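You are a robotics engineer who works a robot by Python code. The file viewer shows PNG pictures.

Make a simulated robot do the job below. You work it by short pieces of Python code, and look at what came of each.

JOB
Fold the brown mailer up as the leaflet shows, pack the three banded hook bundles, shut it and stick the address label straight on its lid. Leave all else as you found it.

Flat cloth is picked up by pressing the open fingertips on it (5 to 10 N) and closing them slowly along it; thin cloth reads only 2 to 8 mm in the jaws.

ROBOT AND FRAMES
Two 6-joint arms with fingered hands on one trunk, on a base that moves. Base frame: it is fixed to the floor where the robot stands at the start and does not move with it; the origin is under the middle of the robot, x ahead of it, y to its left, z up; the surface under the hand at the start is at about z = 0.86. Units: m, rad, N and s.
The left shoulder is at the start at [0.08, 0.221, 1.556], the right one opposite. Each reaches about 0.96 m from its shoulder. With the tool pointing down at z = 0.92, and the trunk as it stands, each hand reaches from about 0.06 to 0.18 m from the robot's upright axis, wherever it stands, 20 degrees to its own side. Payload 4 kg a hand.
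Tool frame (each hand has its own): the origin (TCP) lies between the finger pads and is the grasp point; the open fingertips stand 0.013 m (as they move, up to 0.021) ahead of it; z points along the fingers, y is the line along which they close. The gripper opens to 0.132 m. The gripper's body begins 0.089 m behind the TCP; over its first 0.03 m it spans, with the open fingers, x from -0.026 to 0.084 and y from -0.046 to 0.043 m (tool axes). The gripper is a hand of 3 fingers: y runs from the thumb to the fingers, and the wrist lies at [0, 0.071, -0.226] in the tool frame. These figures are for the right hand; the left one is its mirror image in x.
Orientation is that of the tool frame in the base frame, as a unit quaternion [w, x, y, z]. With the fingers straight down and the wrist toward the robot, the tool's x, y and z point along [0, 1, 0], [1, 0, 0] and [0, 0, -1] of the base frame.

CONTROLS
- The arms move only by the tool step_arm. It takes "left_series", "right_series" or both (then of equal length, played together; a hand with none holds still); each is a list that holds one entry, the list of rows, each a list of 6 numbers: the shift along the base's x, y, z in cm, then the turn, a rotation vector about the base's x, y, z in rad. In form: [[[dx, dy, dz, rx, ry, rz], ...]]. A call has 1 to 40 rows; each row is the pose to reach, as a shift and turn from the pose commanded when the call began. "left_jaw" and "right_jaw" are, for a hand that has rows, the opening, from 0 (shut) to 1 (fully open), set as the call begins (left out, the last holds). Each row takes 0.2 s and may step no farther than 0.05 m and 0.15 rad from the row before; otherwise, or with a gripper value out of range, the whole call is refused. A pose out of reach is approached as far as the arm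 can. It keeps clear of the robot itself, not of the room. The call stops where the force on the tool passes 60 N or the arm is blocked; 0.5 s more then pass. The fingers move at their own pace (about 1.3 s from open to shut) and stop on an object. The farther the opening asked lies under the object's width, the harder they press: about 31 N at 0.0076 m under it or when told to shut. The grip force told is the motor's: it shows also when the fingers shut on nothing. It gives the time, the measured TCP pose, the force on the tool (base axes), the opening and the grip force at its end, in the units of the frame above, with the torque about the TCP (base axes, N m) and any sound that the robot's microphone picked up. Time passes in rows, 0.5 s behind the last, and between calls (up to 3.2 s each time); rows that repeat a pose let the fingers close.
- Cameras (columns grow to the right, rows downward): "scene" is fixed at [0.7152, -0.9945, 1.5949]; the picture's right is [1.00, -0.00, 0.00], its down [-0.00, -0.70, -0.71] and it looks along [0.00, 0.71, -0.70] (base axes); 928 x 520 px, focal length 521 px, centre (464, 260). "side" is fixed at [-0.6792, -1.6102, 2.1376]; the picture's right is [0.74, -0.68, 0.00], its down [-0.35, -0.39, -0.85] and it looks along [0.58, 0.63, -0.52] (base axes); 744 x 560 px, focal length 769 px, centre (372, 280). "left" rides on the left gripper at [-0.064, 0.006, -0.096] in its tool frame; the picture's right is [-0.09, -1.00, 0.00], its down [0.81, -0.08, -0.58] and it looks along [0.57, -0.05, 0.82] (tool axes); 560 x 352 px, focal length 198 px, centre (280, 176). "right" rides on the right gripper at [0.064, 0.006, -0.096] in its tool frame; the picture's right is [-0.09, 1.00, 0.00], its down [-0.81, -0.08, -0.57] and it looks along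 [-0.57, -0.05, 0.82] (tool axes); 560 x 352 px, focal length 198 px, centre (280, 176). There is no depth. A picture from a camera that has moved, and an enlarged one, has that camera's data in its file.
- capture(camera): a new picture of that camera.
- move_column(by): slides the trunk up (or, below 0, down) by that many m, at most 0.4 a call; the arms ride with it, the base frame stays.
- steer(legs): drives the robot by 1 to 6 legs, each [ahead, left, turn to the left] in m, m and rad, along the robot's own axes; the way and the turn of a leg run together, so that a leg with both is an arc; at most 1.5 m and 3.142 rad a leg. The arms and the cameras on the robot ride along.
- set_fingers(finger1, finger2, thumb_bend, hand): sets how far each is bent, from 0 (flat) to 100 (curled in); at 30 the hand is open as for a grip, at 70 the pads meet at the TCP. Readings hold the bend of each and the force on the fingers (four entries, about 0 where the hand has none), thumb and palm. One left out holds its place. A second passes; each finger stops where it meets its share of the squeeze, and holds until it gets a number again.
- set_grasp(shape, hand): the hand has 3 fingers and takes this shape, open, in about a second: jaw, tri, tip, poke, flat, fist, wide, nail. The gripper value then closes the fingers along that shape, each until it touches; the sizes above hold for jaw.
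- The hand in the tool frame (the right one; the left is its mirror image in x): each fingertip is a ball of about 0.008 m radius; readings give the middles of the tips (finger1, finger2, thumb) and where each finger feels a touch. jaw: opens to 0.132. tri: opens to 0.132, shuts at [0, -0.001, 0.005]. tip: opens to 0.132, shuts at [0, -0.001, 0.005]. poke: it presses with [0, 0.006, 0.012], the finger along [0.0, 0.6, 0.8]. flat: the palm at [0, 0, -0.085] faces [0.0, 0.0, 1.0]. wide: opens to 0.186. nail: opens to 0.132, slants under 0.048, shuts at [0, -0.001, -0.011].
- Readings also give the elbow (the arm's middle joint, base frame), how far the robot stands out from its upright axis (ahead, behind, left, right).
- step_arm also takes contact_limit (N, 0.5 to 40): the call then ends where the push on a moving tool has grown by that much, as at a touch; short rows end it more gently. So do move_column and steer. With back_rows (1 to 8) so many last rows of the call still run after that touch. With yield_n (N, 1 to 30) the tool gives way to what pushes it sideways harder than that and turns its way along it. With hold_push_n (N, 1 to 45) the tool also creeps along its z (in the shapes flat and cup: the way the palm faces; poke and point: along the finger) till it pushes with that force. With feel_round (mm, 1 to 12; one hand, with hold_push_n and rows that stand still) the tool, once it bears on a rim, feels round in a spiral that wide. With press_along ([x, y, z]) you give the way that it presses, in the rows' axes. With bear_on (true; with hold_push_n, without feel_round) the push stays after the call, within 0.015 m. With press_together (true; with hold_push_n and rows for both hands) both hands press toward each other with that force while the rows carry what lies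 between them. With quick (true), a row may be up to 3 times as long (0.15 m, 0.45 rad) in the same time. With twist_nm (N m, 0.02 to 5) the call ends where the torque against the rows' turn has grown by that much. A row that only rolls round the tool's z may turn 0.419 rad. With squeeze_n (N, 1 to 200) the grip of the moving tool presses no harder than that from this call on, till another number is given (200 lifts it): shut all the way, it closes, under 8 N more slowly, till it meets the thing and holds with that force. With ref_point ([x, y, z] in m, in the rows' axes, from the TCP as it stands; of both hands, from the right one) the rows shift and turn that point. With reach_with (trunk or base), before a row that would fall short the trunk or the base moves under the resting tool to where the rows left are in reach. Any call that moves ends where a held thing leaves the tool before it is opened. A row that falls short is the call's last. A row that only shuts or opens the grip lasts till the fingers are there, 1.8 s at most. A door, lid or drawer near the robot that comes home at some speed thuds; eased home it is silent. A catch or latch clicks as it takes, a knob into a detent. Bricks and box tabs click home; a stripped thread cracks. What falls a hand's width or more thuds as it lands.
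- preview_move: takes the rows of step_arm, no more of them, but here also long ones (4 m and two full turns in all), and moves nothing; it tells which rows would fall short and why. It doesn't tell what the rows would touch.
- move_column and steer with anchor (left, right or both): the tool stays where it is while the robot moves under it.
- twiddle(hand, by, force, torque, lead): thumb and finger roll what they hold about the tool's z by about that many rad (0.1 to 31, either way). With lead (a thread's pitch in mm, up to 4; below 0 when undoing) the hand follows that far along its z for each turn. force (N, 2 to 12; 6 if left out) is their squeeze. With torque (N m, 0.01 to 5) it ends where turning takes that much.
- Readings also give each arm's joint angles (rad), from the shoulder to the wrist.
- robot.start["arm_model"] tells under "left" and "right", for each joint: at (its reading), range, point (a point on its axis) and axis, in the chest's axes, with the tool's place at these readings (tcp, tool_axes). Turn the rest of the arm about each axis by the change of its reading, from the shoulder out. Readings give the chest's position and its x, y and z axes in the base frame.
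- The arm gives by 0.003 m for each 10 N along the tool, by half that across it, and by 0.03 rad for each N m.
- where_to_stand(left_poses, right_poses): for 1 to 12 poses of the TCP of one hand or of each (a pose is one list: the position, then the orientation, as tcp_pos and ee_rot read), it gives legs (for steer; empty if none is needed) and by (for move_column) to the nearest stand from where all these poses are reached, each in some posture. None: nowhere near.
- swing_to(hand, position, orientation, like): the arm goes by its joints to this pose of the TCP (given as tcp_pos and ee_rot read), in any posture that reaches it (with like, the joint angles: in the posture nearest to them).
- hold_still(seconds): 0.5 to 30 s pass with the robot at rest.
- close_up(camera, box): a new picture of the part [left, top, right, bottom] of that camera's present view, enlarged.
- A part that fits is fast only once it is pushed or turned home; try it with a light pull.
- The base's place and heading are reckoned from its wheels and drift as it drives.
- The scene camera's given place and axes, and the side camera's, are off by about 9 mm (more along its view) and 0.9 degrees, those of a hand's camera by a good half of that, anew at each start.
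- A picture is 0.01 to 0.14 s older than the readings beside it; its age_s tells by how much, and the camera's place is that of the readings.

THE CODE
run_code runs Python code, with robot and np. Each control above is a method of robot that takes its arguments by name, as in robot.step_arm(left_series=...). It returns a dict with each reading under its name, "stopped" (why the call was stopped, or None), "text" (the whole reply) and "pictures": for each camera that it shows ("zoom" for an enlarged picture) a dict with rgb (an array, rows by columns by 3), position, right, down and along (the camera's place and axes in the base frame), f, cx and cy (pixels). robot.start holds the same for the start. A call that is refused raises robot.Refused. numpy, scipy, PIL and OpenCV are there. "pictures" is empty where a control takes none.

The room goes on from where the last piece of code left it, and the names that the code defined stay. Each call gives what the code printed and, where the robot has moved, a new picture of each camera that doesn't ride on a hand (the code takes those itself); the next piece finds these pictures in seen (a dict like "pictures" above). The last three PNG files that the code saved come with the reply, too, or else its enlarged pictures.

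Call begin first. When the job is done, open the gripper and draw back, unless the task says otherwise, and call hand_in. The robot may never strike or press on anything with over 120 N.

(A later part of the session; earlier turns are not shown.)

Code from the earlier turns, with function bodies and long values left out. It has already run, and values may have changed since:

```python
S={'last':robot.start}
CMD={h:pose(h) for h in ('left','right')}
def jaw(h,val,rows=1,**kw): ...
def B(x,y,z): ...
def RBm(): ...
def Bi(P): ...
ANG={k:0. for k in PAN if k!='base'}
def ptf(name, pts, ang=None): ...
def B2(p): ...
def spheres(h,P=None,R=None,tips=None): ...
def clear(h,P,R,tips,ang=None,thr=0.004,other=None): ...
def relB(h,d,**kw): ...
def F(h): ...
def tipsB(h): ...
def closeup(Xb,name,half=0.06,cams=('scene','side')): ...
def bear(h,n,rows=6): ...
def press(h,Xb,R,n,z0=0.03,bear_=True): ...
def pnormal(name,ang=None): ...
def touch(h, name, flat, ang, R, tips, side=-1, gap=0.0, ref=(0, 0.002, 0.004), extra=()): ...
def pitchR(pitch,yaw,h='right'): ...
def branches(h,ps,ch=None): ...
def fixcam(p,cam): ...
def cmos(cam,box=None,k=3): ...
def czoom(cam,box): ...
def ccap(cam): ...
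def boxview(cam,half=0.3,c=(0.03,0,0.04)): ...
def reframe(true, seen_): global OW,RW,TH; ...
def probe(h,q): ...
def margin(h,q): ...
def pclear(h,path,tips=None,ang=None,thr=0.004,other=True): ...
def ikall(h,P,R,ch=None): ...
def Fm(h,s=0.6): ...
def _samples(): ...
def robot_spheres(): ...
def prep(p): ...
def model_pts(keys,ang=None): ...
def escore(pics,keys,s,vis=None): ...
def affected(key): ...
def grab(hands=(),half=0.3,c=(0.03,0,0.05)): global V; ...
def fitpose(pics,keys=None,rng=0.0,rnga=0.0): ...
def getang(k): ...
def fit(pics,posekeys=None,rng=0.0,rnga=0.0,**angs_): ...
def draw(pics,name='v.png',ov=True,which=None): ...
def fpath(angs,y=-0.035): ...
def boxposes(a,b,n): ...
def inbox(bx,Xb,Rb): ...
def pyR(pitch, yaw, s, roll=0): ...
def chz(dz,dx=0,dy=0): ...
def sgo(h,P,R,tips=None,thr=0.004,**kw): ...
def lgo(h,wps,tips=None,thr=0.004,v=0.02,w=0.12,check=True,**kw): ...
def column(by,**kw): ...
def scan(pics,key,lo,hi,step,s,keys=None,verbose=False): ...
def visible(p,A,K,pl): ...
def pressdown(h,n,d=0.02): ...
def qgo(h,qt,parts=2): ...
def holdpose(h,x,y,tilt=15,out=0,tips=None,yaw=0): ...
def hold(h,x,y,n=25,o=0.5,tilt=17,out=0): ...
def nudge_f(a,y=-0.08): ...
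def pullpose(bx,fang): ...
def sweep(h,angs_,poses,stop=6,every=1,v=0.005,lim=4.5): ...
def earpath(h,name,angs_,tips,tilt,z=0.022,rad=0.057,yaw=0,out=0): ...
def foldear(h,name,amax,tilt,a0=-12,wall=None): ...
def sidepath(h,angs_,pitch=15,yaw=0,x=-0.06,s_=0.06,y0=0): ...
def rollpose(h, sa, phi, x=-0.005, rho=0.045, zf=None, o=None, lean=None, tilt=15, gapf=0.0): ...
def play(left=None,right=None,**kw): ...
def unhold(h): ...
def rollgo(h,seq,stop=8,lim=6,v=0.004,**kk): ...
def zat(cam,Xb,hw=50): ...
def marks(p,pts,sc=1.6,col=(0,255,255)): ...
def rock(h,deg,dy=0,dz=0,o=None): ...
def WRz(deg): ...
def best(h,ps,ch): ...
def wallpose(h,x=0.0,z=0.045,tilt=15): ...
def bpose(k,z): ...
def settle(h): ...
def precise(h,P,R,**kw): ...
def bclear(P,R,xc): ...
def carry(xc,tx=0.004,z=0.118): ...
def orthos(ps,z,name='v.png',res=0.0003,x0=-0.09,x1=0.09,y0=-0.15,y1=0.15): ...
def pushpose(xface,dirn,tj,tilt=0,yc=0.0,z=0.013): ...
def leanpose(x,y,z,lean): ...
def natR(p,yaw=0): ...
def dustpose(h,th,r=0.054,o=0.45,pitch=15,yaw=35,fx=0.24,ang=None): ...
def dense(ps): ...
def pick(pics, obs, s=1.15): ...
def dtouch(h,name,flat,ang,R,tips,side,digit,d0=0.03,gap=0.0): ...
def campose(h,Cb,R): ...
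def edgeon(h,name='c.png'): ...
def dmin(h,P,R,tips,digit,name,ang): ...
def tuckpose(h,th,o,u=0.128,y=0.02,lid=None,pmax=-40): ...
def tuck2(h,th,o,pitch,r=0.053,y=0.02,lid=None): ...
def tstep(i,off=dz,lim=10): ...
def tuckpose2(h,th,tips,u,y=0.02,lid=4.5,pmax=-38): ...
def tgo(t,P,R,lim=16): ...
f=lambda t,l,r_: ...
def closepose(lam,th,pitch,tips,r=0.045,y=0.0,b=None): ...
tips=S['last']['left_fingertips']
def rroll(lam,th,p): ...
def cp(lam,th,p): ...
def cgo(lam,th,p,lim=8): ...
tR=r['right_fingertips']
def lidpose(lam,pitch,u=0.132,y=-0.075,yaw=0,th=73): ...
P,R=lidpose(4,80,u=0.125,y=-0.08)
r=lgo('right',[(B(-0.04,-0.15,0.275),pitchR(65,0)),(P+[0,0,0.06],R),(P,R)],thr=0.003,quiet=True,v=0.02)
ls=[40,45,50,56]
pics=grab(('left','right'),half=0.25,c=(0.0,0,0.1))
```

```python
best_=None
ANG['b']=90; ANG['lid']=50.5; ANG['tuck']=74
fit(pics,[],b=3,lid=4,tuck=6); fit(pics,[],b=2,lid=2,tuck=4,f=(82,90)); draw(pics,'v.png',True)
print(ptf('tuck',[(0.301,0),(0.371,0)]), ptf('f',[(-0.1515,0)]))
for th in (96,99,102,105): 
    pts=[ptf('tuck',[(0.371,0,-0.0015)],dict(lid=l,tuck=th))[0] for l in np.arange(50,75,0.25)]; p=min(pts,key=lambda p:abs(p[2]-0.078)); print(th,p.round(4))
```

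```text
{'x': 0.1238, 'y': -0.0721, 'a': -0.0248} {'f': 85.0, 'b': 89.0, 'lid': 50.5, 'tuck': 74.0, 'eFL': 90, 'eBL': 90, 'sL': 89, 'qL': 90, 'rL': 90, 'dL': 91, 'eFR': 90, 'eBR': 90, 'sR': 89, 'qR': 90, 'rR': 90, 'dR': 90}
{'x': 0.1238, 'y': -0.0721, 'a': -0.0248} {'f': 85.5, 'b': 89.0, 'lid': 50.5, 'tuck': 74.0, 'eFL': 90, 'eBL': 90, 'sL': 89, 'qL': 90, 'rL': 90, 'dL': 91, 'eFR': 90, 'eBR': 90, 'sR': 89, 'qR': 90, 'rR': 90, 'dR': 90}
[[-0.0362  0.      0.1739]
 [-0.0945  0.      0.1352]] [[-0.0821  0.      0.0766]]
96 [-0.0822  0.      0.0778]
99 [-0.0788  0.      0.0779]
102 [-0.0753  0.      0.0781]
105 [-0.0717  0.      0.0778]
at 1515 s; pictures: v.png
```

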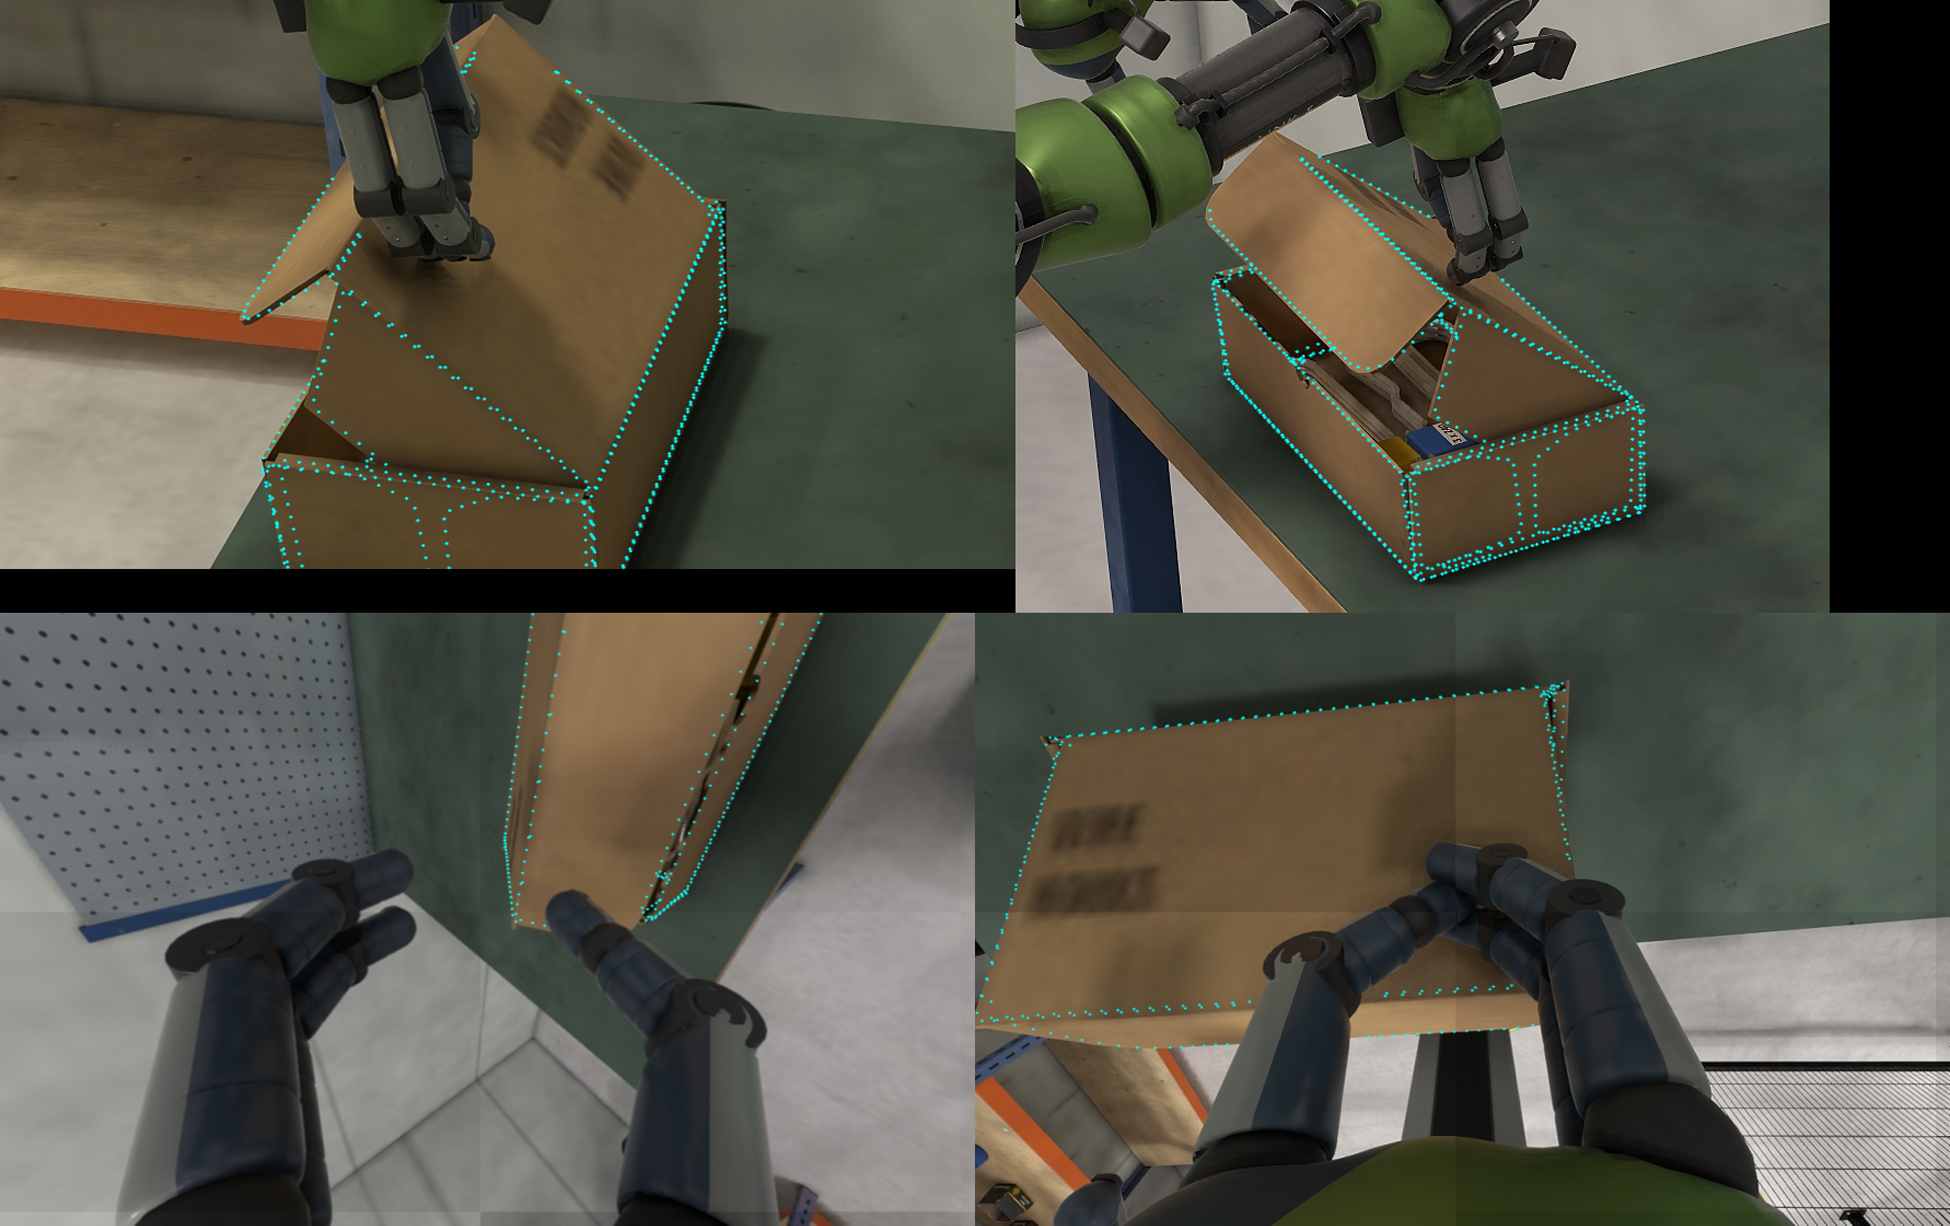

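```python
jaw('left',0.45,rows=2); tips=S['last']['left_fingertips']
cq=lambda lam,th,r_=0.048: closepose(lam,th,42,tips,r=r_,y=0.03)
for a in ((50.5,66),(50.5,102),(60,102),(66,102),(69,101)):
    PR=lidpose(a[0],80,u=0.125,y=-0.08); print(a,clear('left',*cq(*a),tips,dict(lid=a[0],tuck=a[1]),0.03,spheres('right',*PR,tR)))
P,R=cq(50.5,66,0.052)
r=lgo('left',[(P+RBm()@np.array([-0.015,0,0.025]),R),(P,R)],thr=0.002,quiet=True,v=0.012)
ths=[78,86,92,97,102]
ok=sweep('left',ths,[cq(50.5,t,0.052-0.004*(t-74)/28) for t in ths],stop=7,lim=6,v=0.003)
print(F('right'),S['last']['left_fingertips'])
ANG['tuck']=100
pics=grab(('left',),half=0.2,c=(-0.02,-0.03,0.1)); fit(pics,['base','sR','f'],0.004,0.02,b=4,lid=6,tuck=8); draw(pics,'v.png',True)
print(ptf('tuck',[(0.301,0),(0.371,0)]))
```

```text
(50.5, 66) {'tuck': ('thc', -0.0)}
(50.5, 102) {'lid': ('f1c', 17.5), 'tuck': ('thc', 0.0)}
(60, 102) {'f': ('thc', 25.7), 'lid': ('f1c', 16.0), 'tuck': ('thc', -0.0)}
(66, 102) {'f': ('thc', 9.2), 'lid': ('f1c', 14.0), 'tuck': ('thc', -0.0)}
(69, 101) {'f': ('thc', 1.2), 'lid': ('f1c', 12.7), 'tuck': ('thc', 0.0)}
78:[-0.6, 0.7, 0.8] 86:[-1.6, -0.6, 1.3] 92:[-0.5, 0.3, 2.1] 97:[-2.1, -0.5, 1.7] 102:[-2.1, 1.6, 1.9]
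[ 0.5228 -0.6137  0.8   ] [[-0.0123, 0.0381, 0.0058], [0.0122, 0.0381, 0.0049], [0.0001, -0.039, 0.004]]
{'x': 0.1233, 'y': -0.0724, 'a': -0.0241} {'f': 85.5, 'b': 89.5, 'lid': 50.0, 'tuck': 97.5, 'eFL': 90, 'eBL': 90, 'sL': 89, 'qL': 90, 'rL': 90, 'dL': 91, 'eFR': 90, 'eBR': 90, 'sR': 89, 'qR': 90, 'rR': 90, 'dR': 90}
[[-0.0368  0.      0.1739]
 [-0.0749  0.      0.1152]]
at 1524 s; pictures: scene, side, v.png
```

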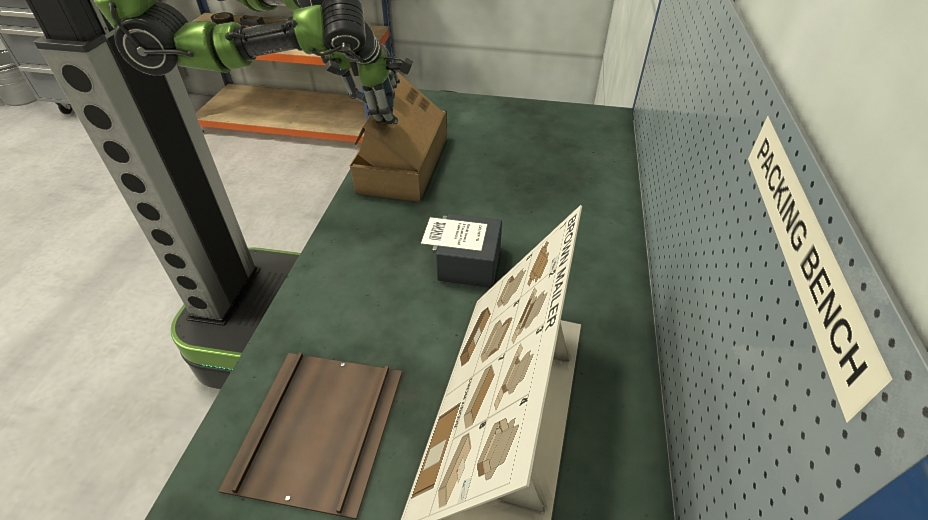

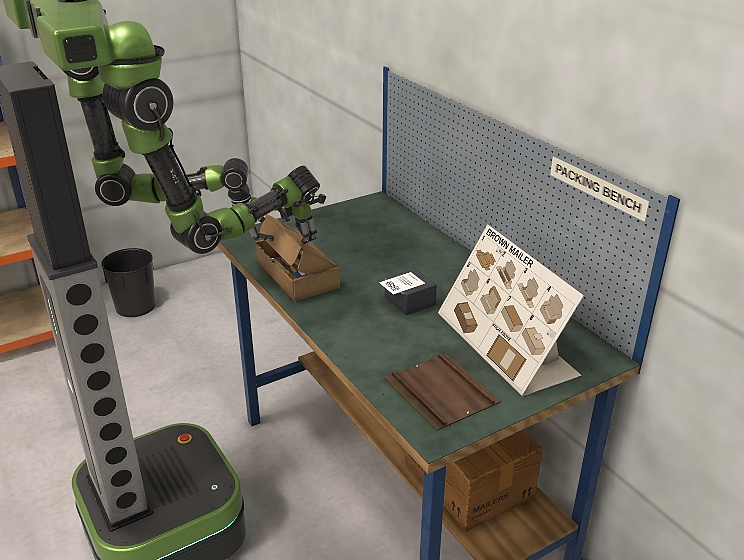

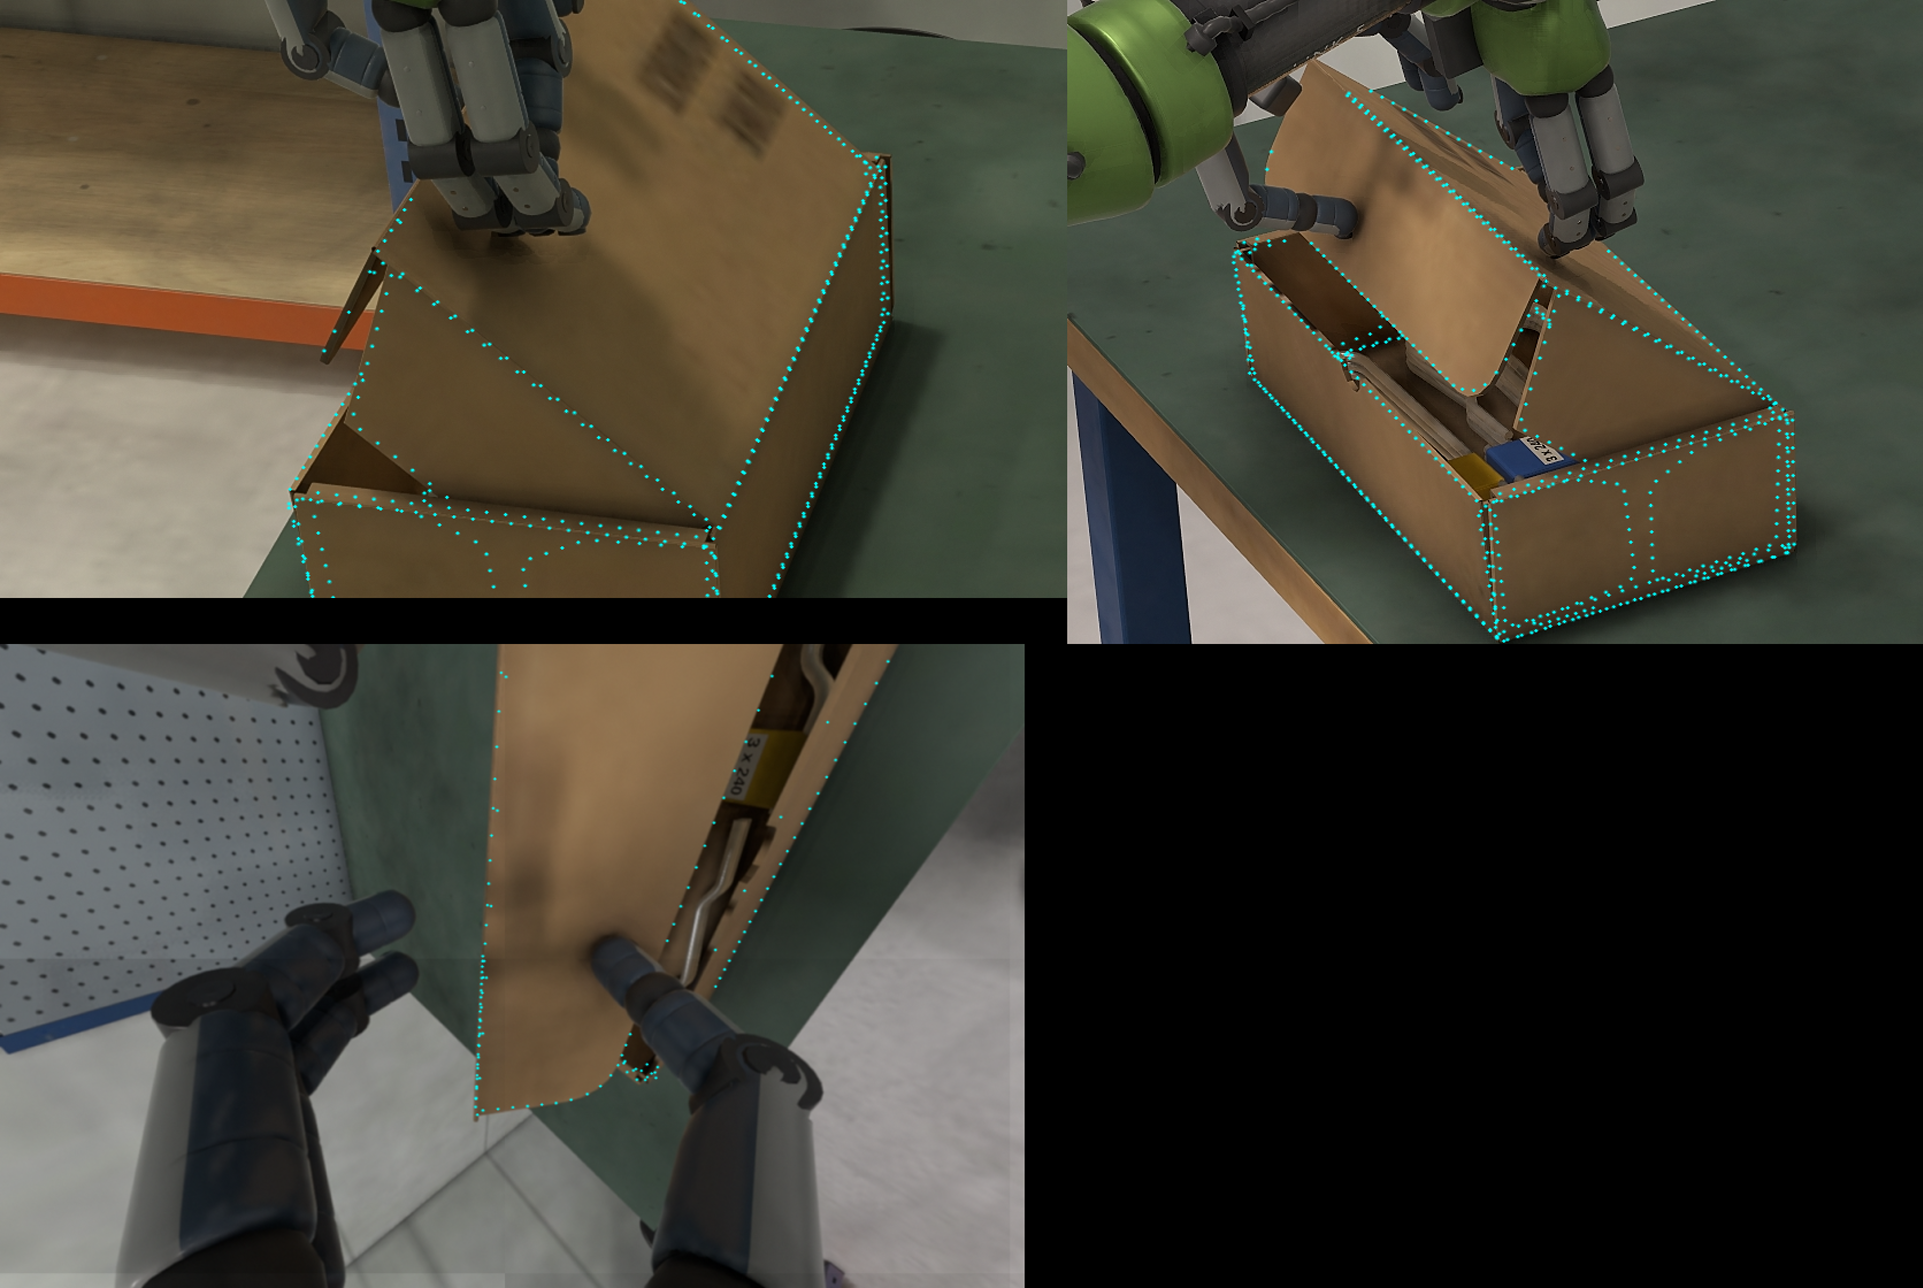

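```python
offR=CMD['right'][0]-lidpose(50,80,u=0.125,y=-0.08)[0]; offL=CMD['left'][0]-cq(50,97.5)[0]; print(offR@RBm(),offL@RBm())
def both(lam,th,r_=0.048,lim=6):
    PR=lidpose(lam,80,u=0.125,y=-0.08); PL=cq(lam,th,r_); PR=(PR[0]+offR,PR[1]); PL=(PL[0]+offL,PL[1])
    n=max(2,int(np.ceil(max(np.linalg.norm(PR[0]-CMD['right'][0]),np.linalg.norm(PL[0]-CMD['left'][0]))/0.003)))
    f=lambda h,T:[(CMD[h][0]+(T[0]-CMD[h][0])*min(1,i/n),T[1]) for i in range(1,n+3)]
    r=play(left=f('left',PL),right=f('right',PR),quiet=True,contact_limit=lim)
    print((lam,th),'L',F('left').round(1),'R',F('right').round(1),r['stopped']); return not r['stopped']
both(55,100) and both(60,102)
ANG['lid']=60; ANG['tuck']=102
pics=grab(('left',),half=0.2,c=(-0.02,-0.03,0.1)); fit(pics,['base','sR','f'],0.004,0.02,b=4,lid=6,tuck=8); draw(pics,'v.png',True)
print(ptf('tuck',[(0.301,0),(0.371,0)]))
closeup((-0.078,-0.11,0.085),'c2.png',0.04,('scene','side'))
```

```text
[ 0.0022 -0.0001 -0.0041] [ 0.0041  0.0003 -0.0026]
(55, 100) L [-2.4 -0.4  0.5] R [1.6 0.8 1.4] None
(60, 102) L [-3.   0.4  0.6] R [0.1 0.4 1.6] None
{'x': 0.1239, 'y': -0.0724, 'a': -0.0278} {'f': 85.5, 'b': 90.0, 'lid': 60.0, 'tuck': 102.0, 'eFL': 90, 'eBL': 90, 'sL': 89, 'qL': 90, 'rL': 90, 'dL': 91, 'eFR': 90, 'eBR': 90, 'sR': 89, 'qR': 90, 'rR': 90, 'dR': 90}
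[[-0.0533  0.      0.1516]
 [-0.0749  0.      0.085 ]]
at 1527 s; pictures: scene, side, v.png, c2.png
```

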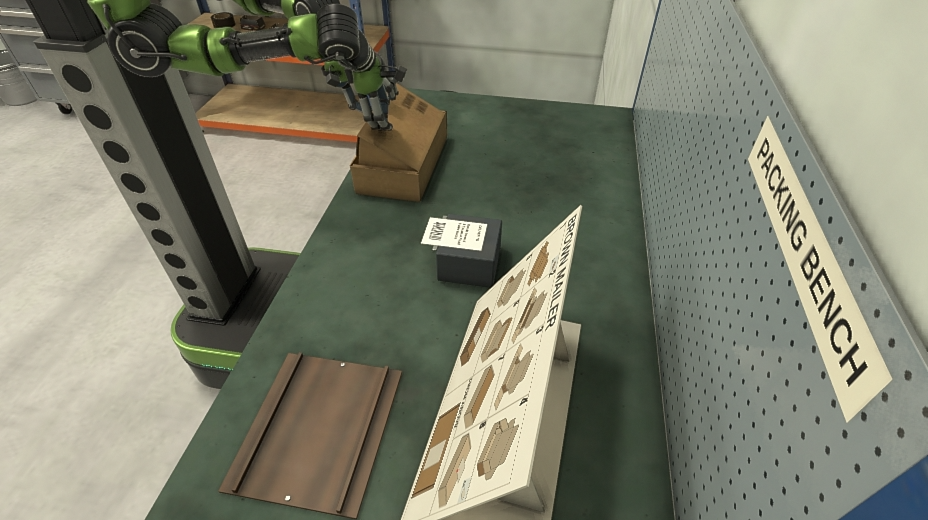

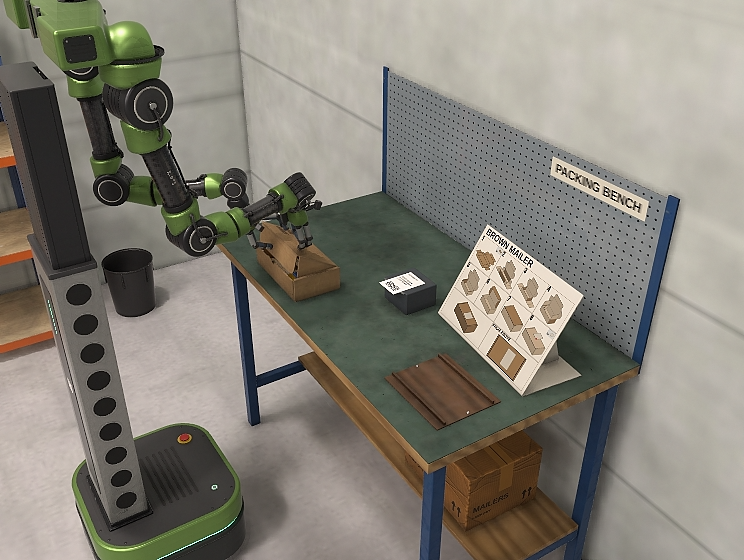

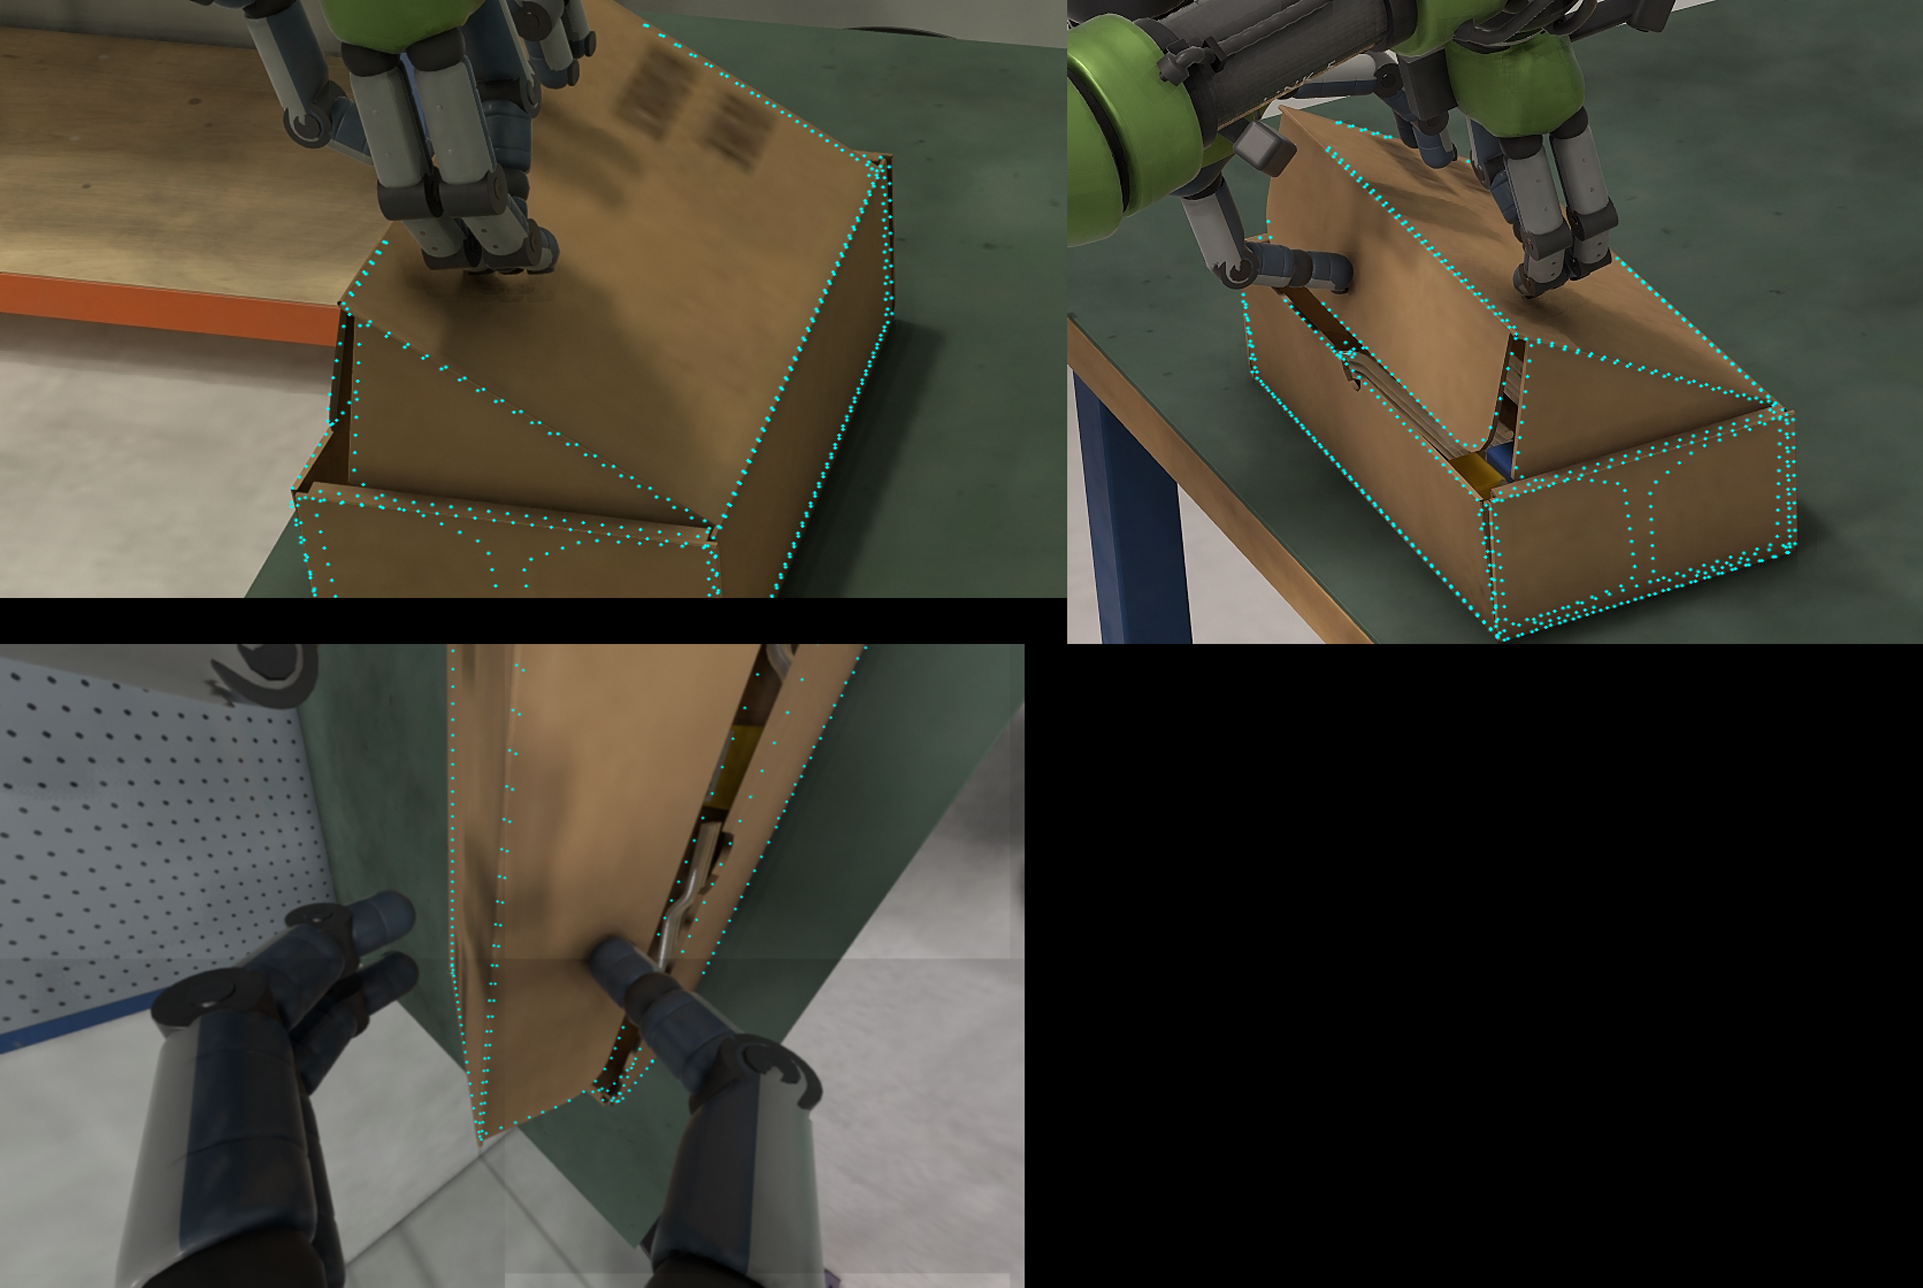

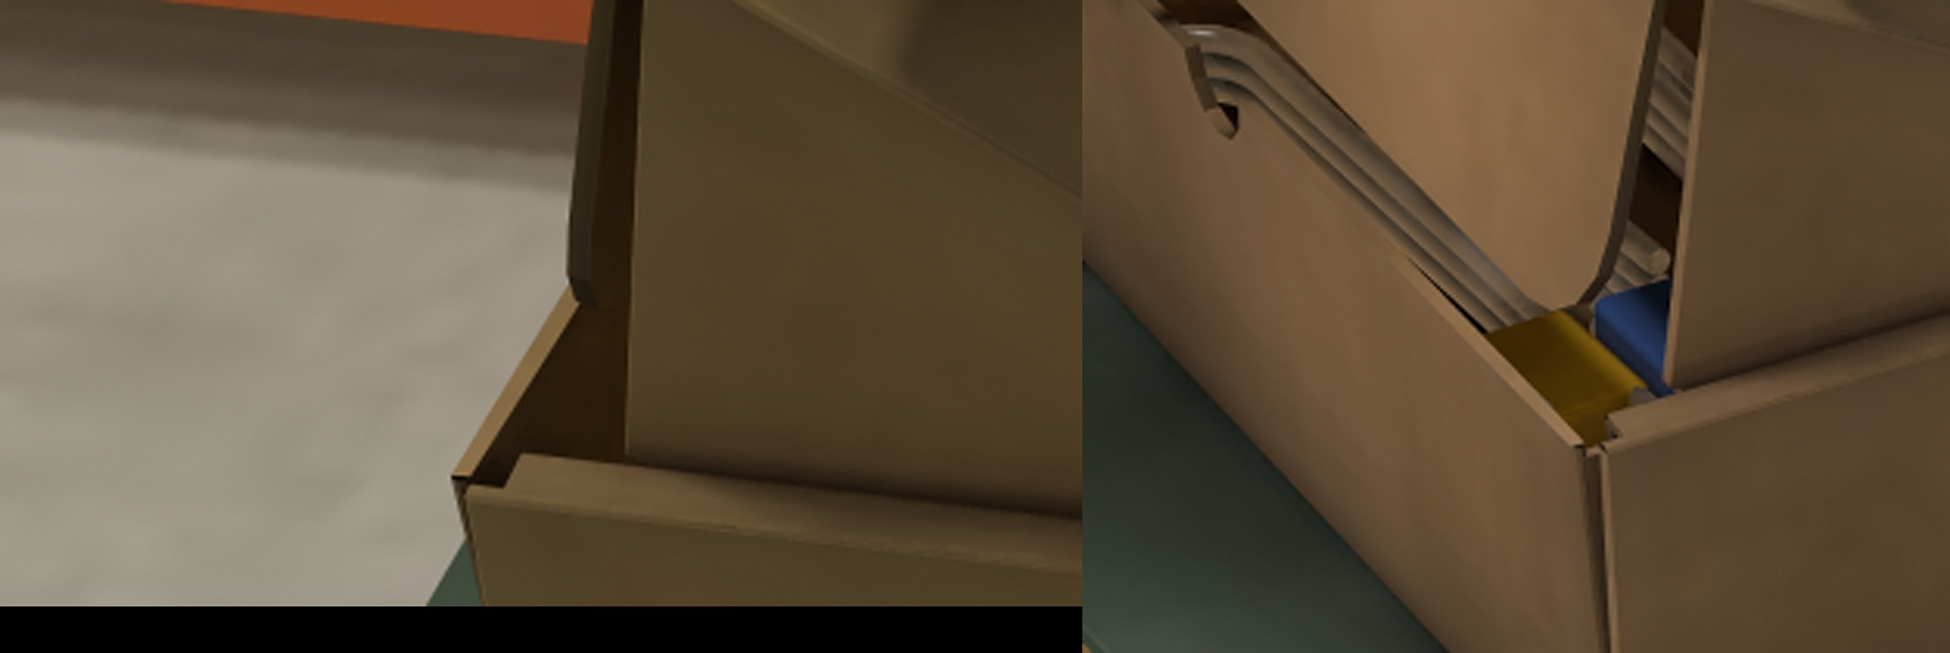

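```python
both(63,102,0.047,4) and both(65.5,102,0.045,4)
ANG['lid']=65.5
pics=grab(('left',),half=0.2,c=(-0.02,-0.03,0.1)); fit(pics,[],b=3,lid=4,tuck=6); draw(pics,'v.png',False)
print(ptf('tuck',[(0.301,0),(0.371,0)]),tipsB('left'))
closeup((-0.078,-0.11,0.085),'c2.png',0.04,('scene','side'))
```

```text
(63, 102) L [-2.5  0.4  0.2] R [ 0.9 -0.2  0.9] None
(65.5, 102) L [-2.6  0.5  0.1] R [ 1.1 -0.7  2. ] None
{'x': 0.1239, 'y': -0.0724, 'a': -0.0278} {'f': 85.5, 'b': 90.0, 'lid': 66.5, 'tuck': 103.0, 'eFL': 90, 'eBL': 90, 'sL': 89, 'qL': 90, 'rL': 90, 'dL': 91, 'eFR': 90, 'eBR': 90, 'sR': 89, 'qR': 90, 'rR': 90, 'dR': 90}
[[-0.0609  0.      0.1364]
 [-0.0737  0.      0.0676]] [[-0.0235  0.0182  0.1522]
 [-0.0242  0.0427  0.1528]
 [-0.0764  0.0299  0.0967]]
at 1530 s; pictures: scene, side, v.png, c2.png
```

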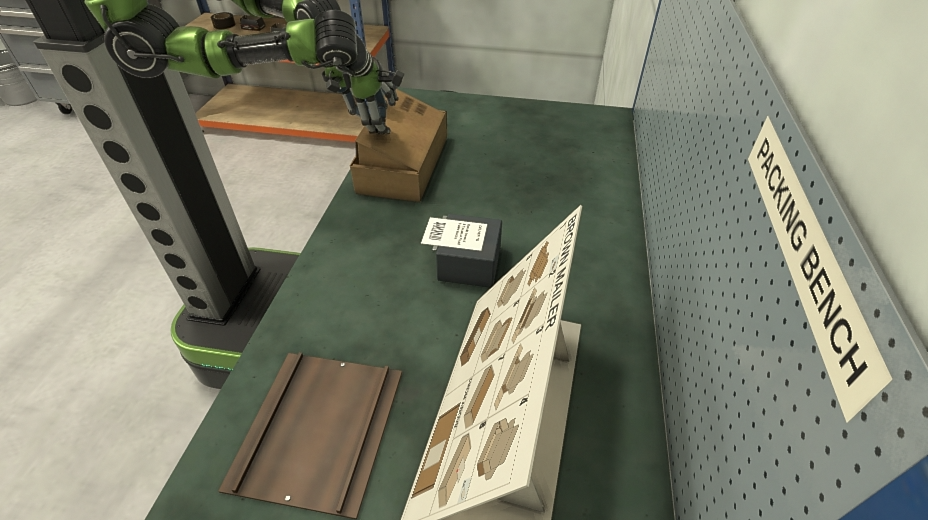

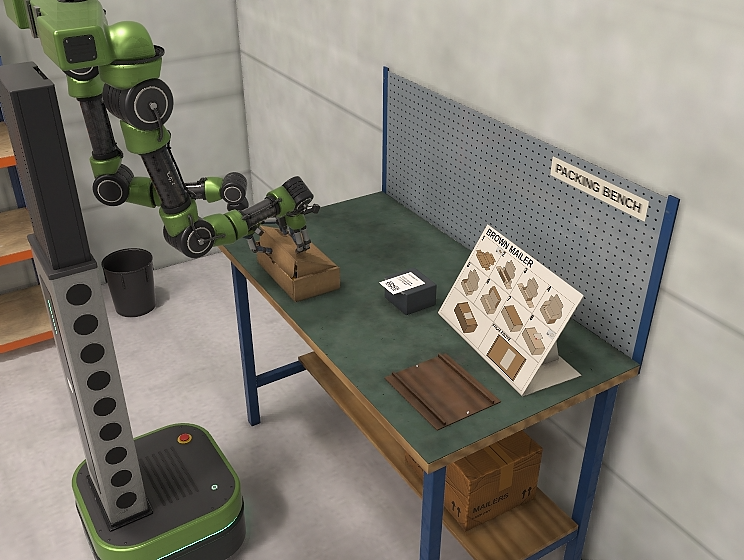

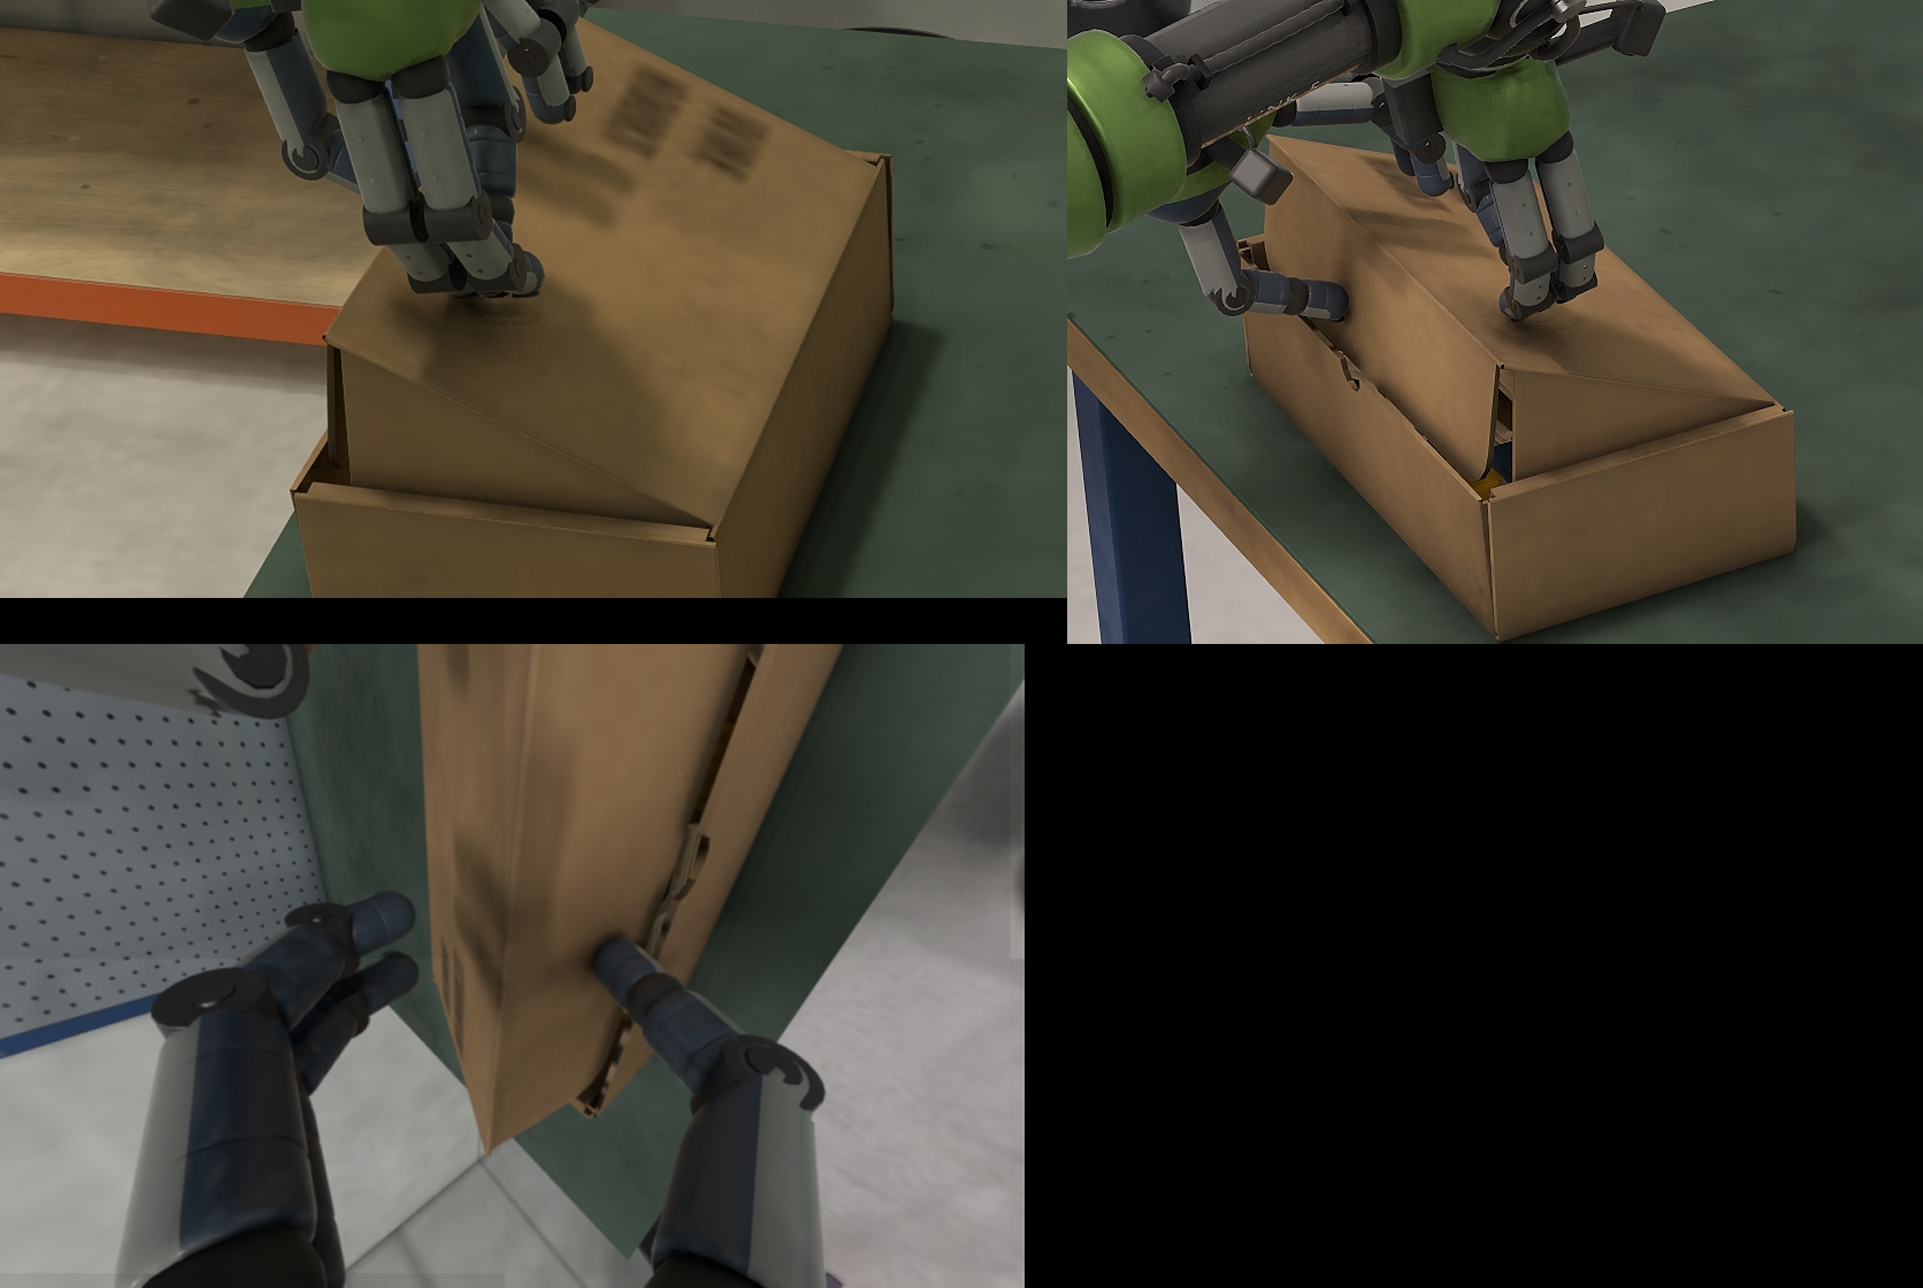

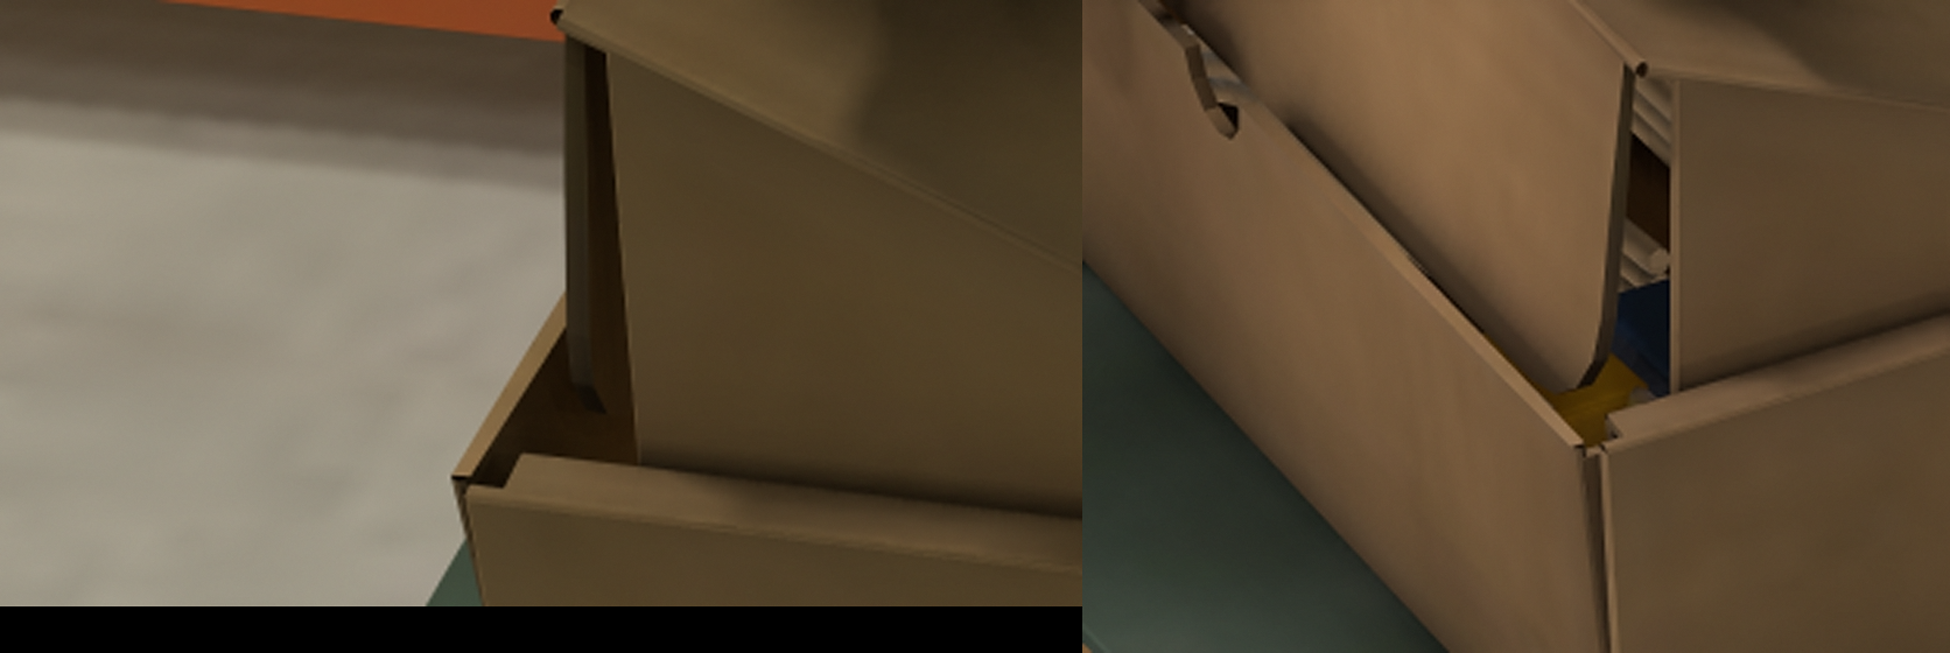

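```python
r=relB('left',[-0.012,0,0.004],v=0.003,quiet=True); ANG['tuck']=97
r=lgo('left',[(B(-0.09,0.04,0.16),natR(42)),(B(-0.09,0.08,0.18),natR(42))],thr=0.0,v=0.012,quiet=True)
ls=[69,73,77,81,84]
ok=sweep('right',ls,[(lidpose(l,80,u=0.125,y=-0.08)[0]+offR,pitchR(80,0)) for l in ls],stop=8,lim=6,v=0.003)
ANG['lid']=84; ANG['tuck']=92
pics=grab(('left',),half=0.2,c=(-0.02,-0.03,0.07)); fit(pics,['base','sR','f'],0.003,0.015,b=3,lid=4,f=3); draw(pics,'v.png',False)
```

```text
69:[1.8, -0.7, 2.2] 73:[1.4, 0.5, 2.9] 77:[1.1, -0.2, 1.7] 81:[0.1, 0.8, 1.0] 84:[-0.2, -0.1, 1.1]
{'x': 0.1237, 'y': -0.0728, 'a': -0.0268} {'f': 84.5, 'b': 91.0, 'lid': 84.5, 'tuck': 92, 'eFL': 90, 'eBL': 90, 'sL': 89, 'qL': 90, 'rL': 90, 'dL': 91, 'eFR': 90, 'eBR': 90, 'sR': 89, 'qR': 90, 'rR': 90, 'dR': 90}
at 1539 s; pictures: scene, side, v.png
```

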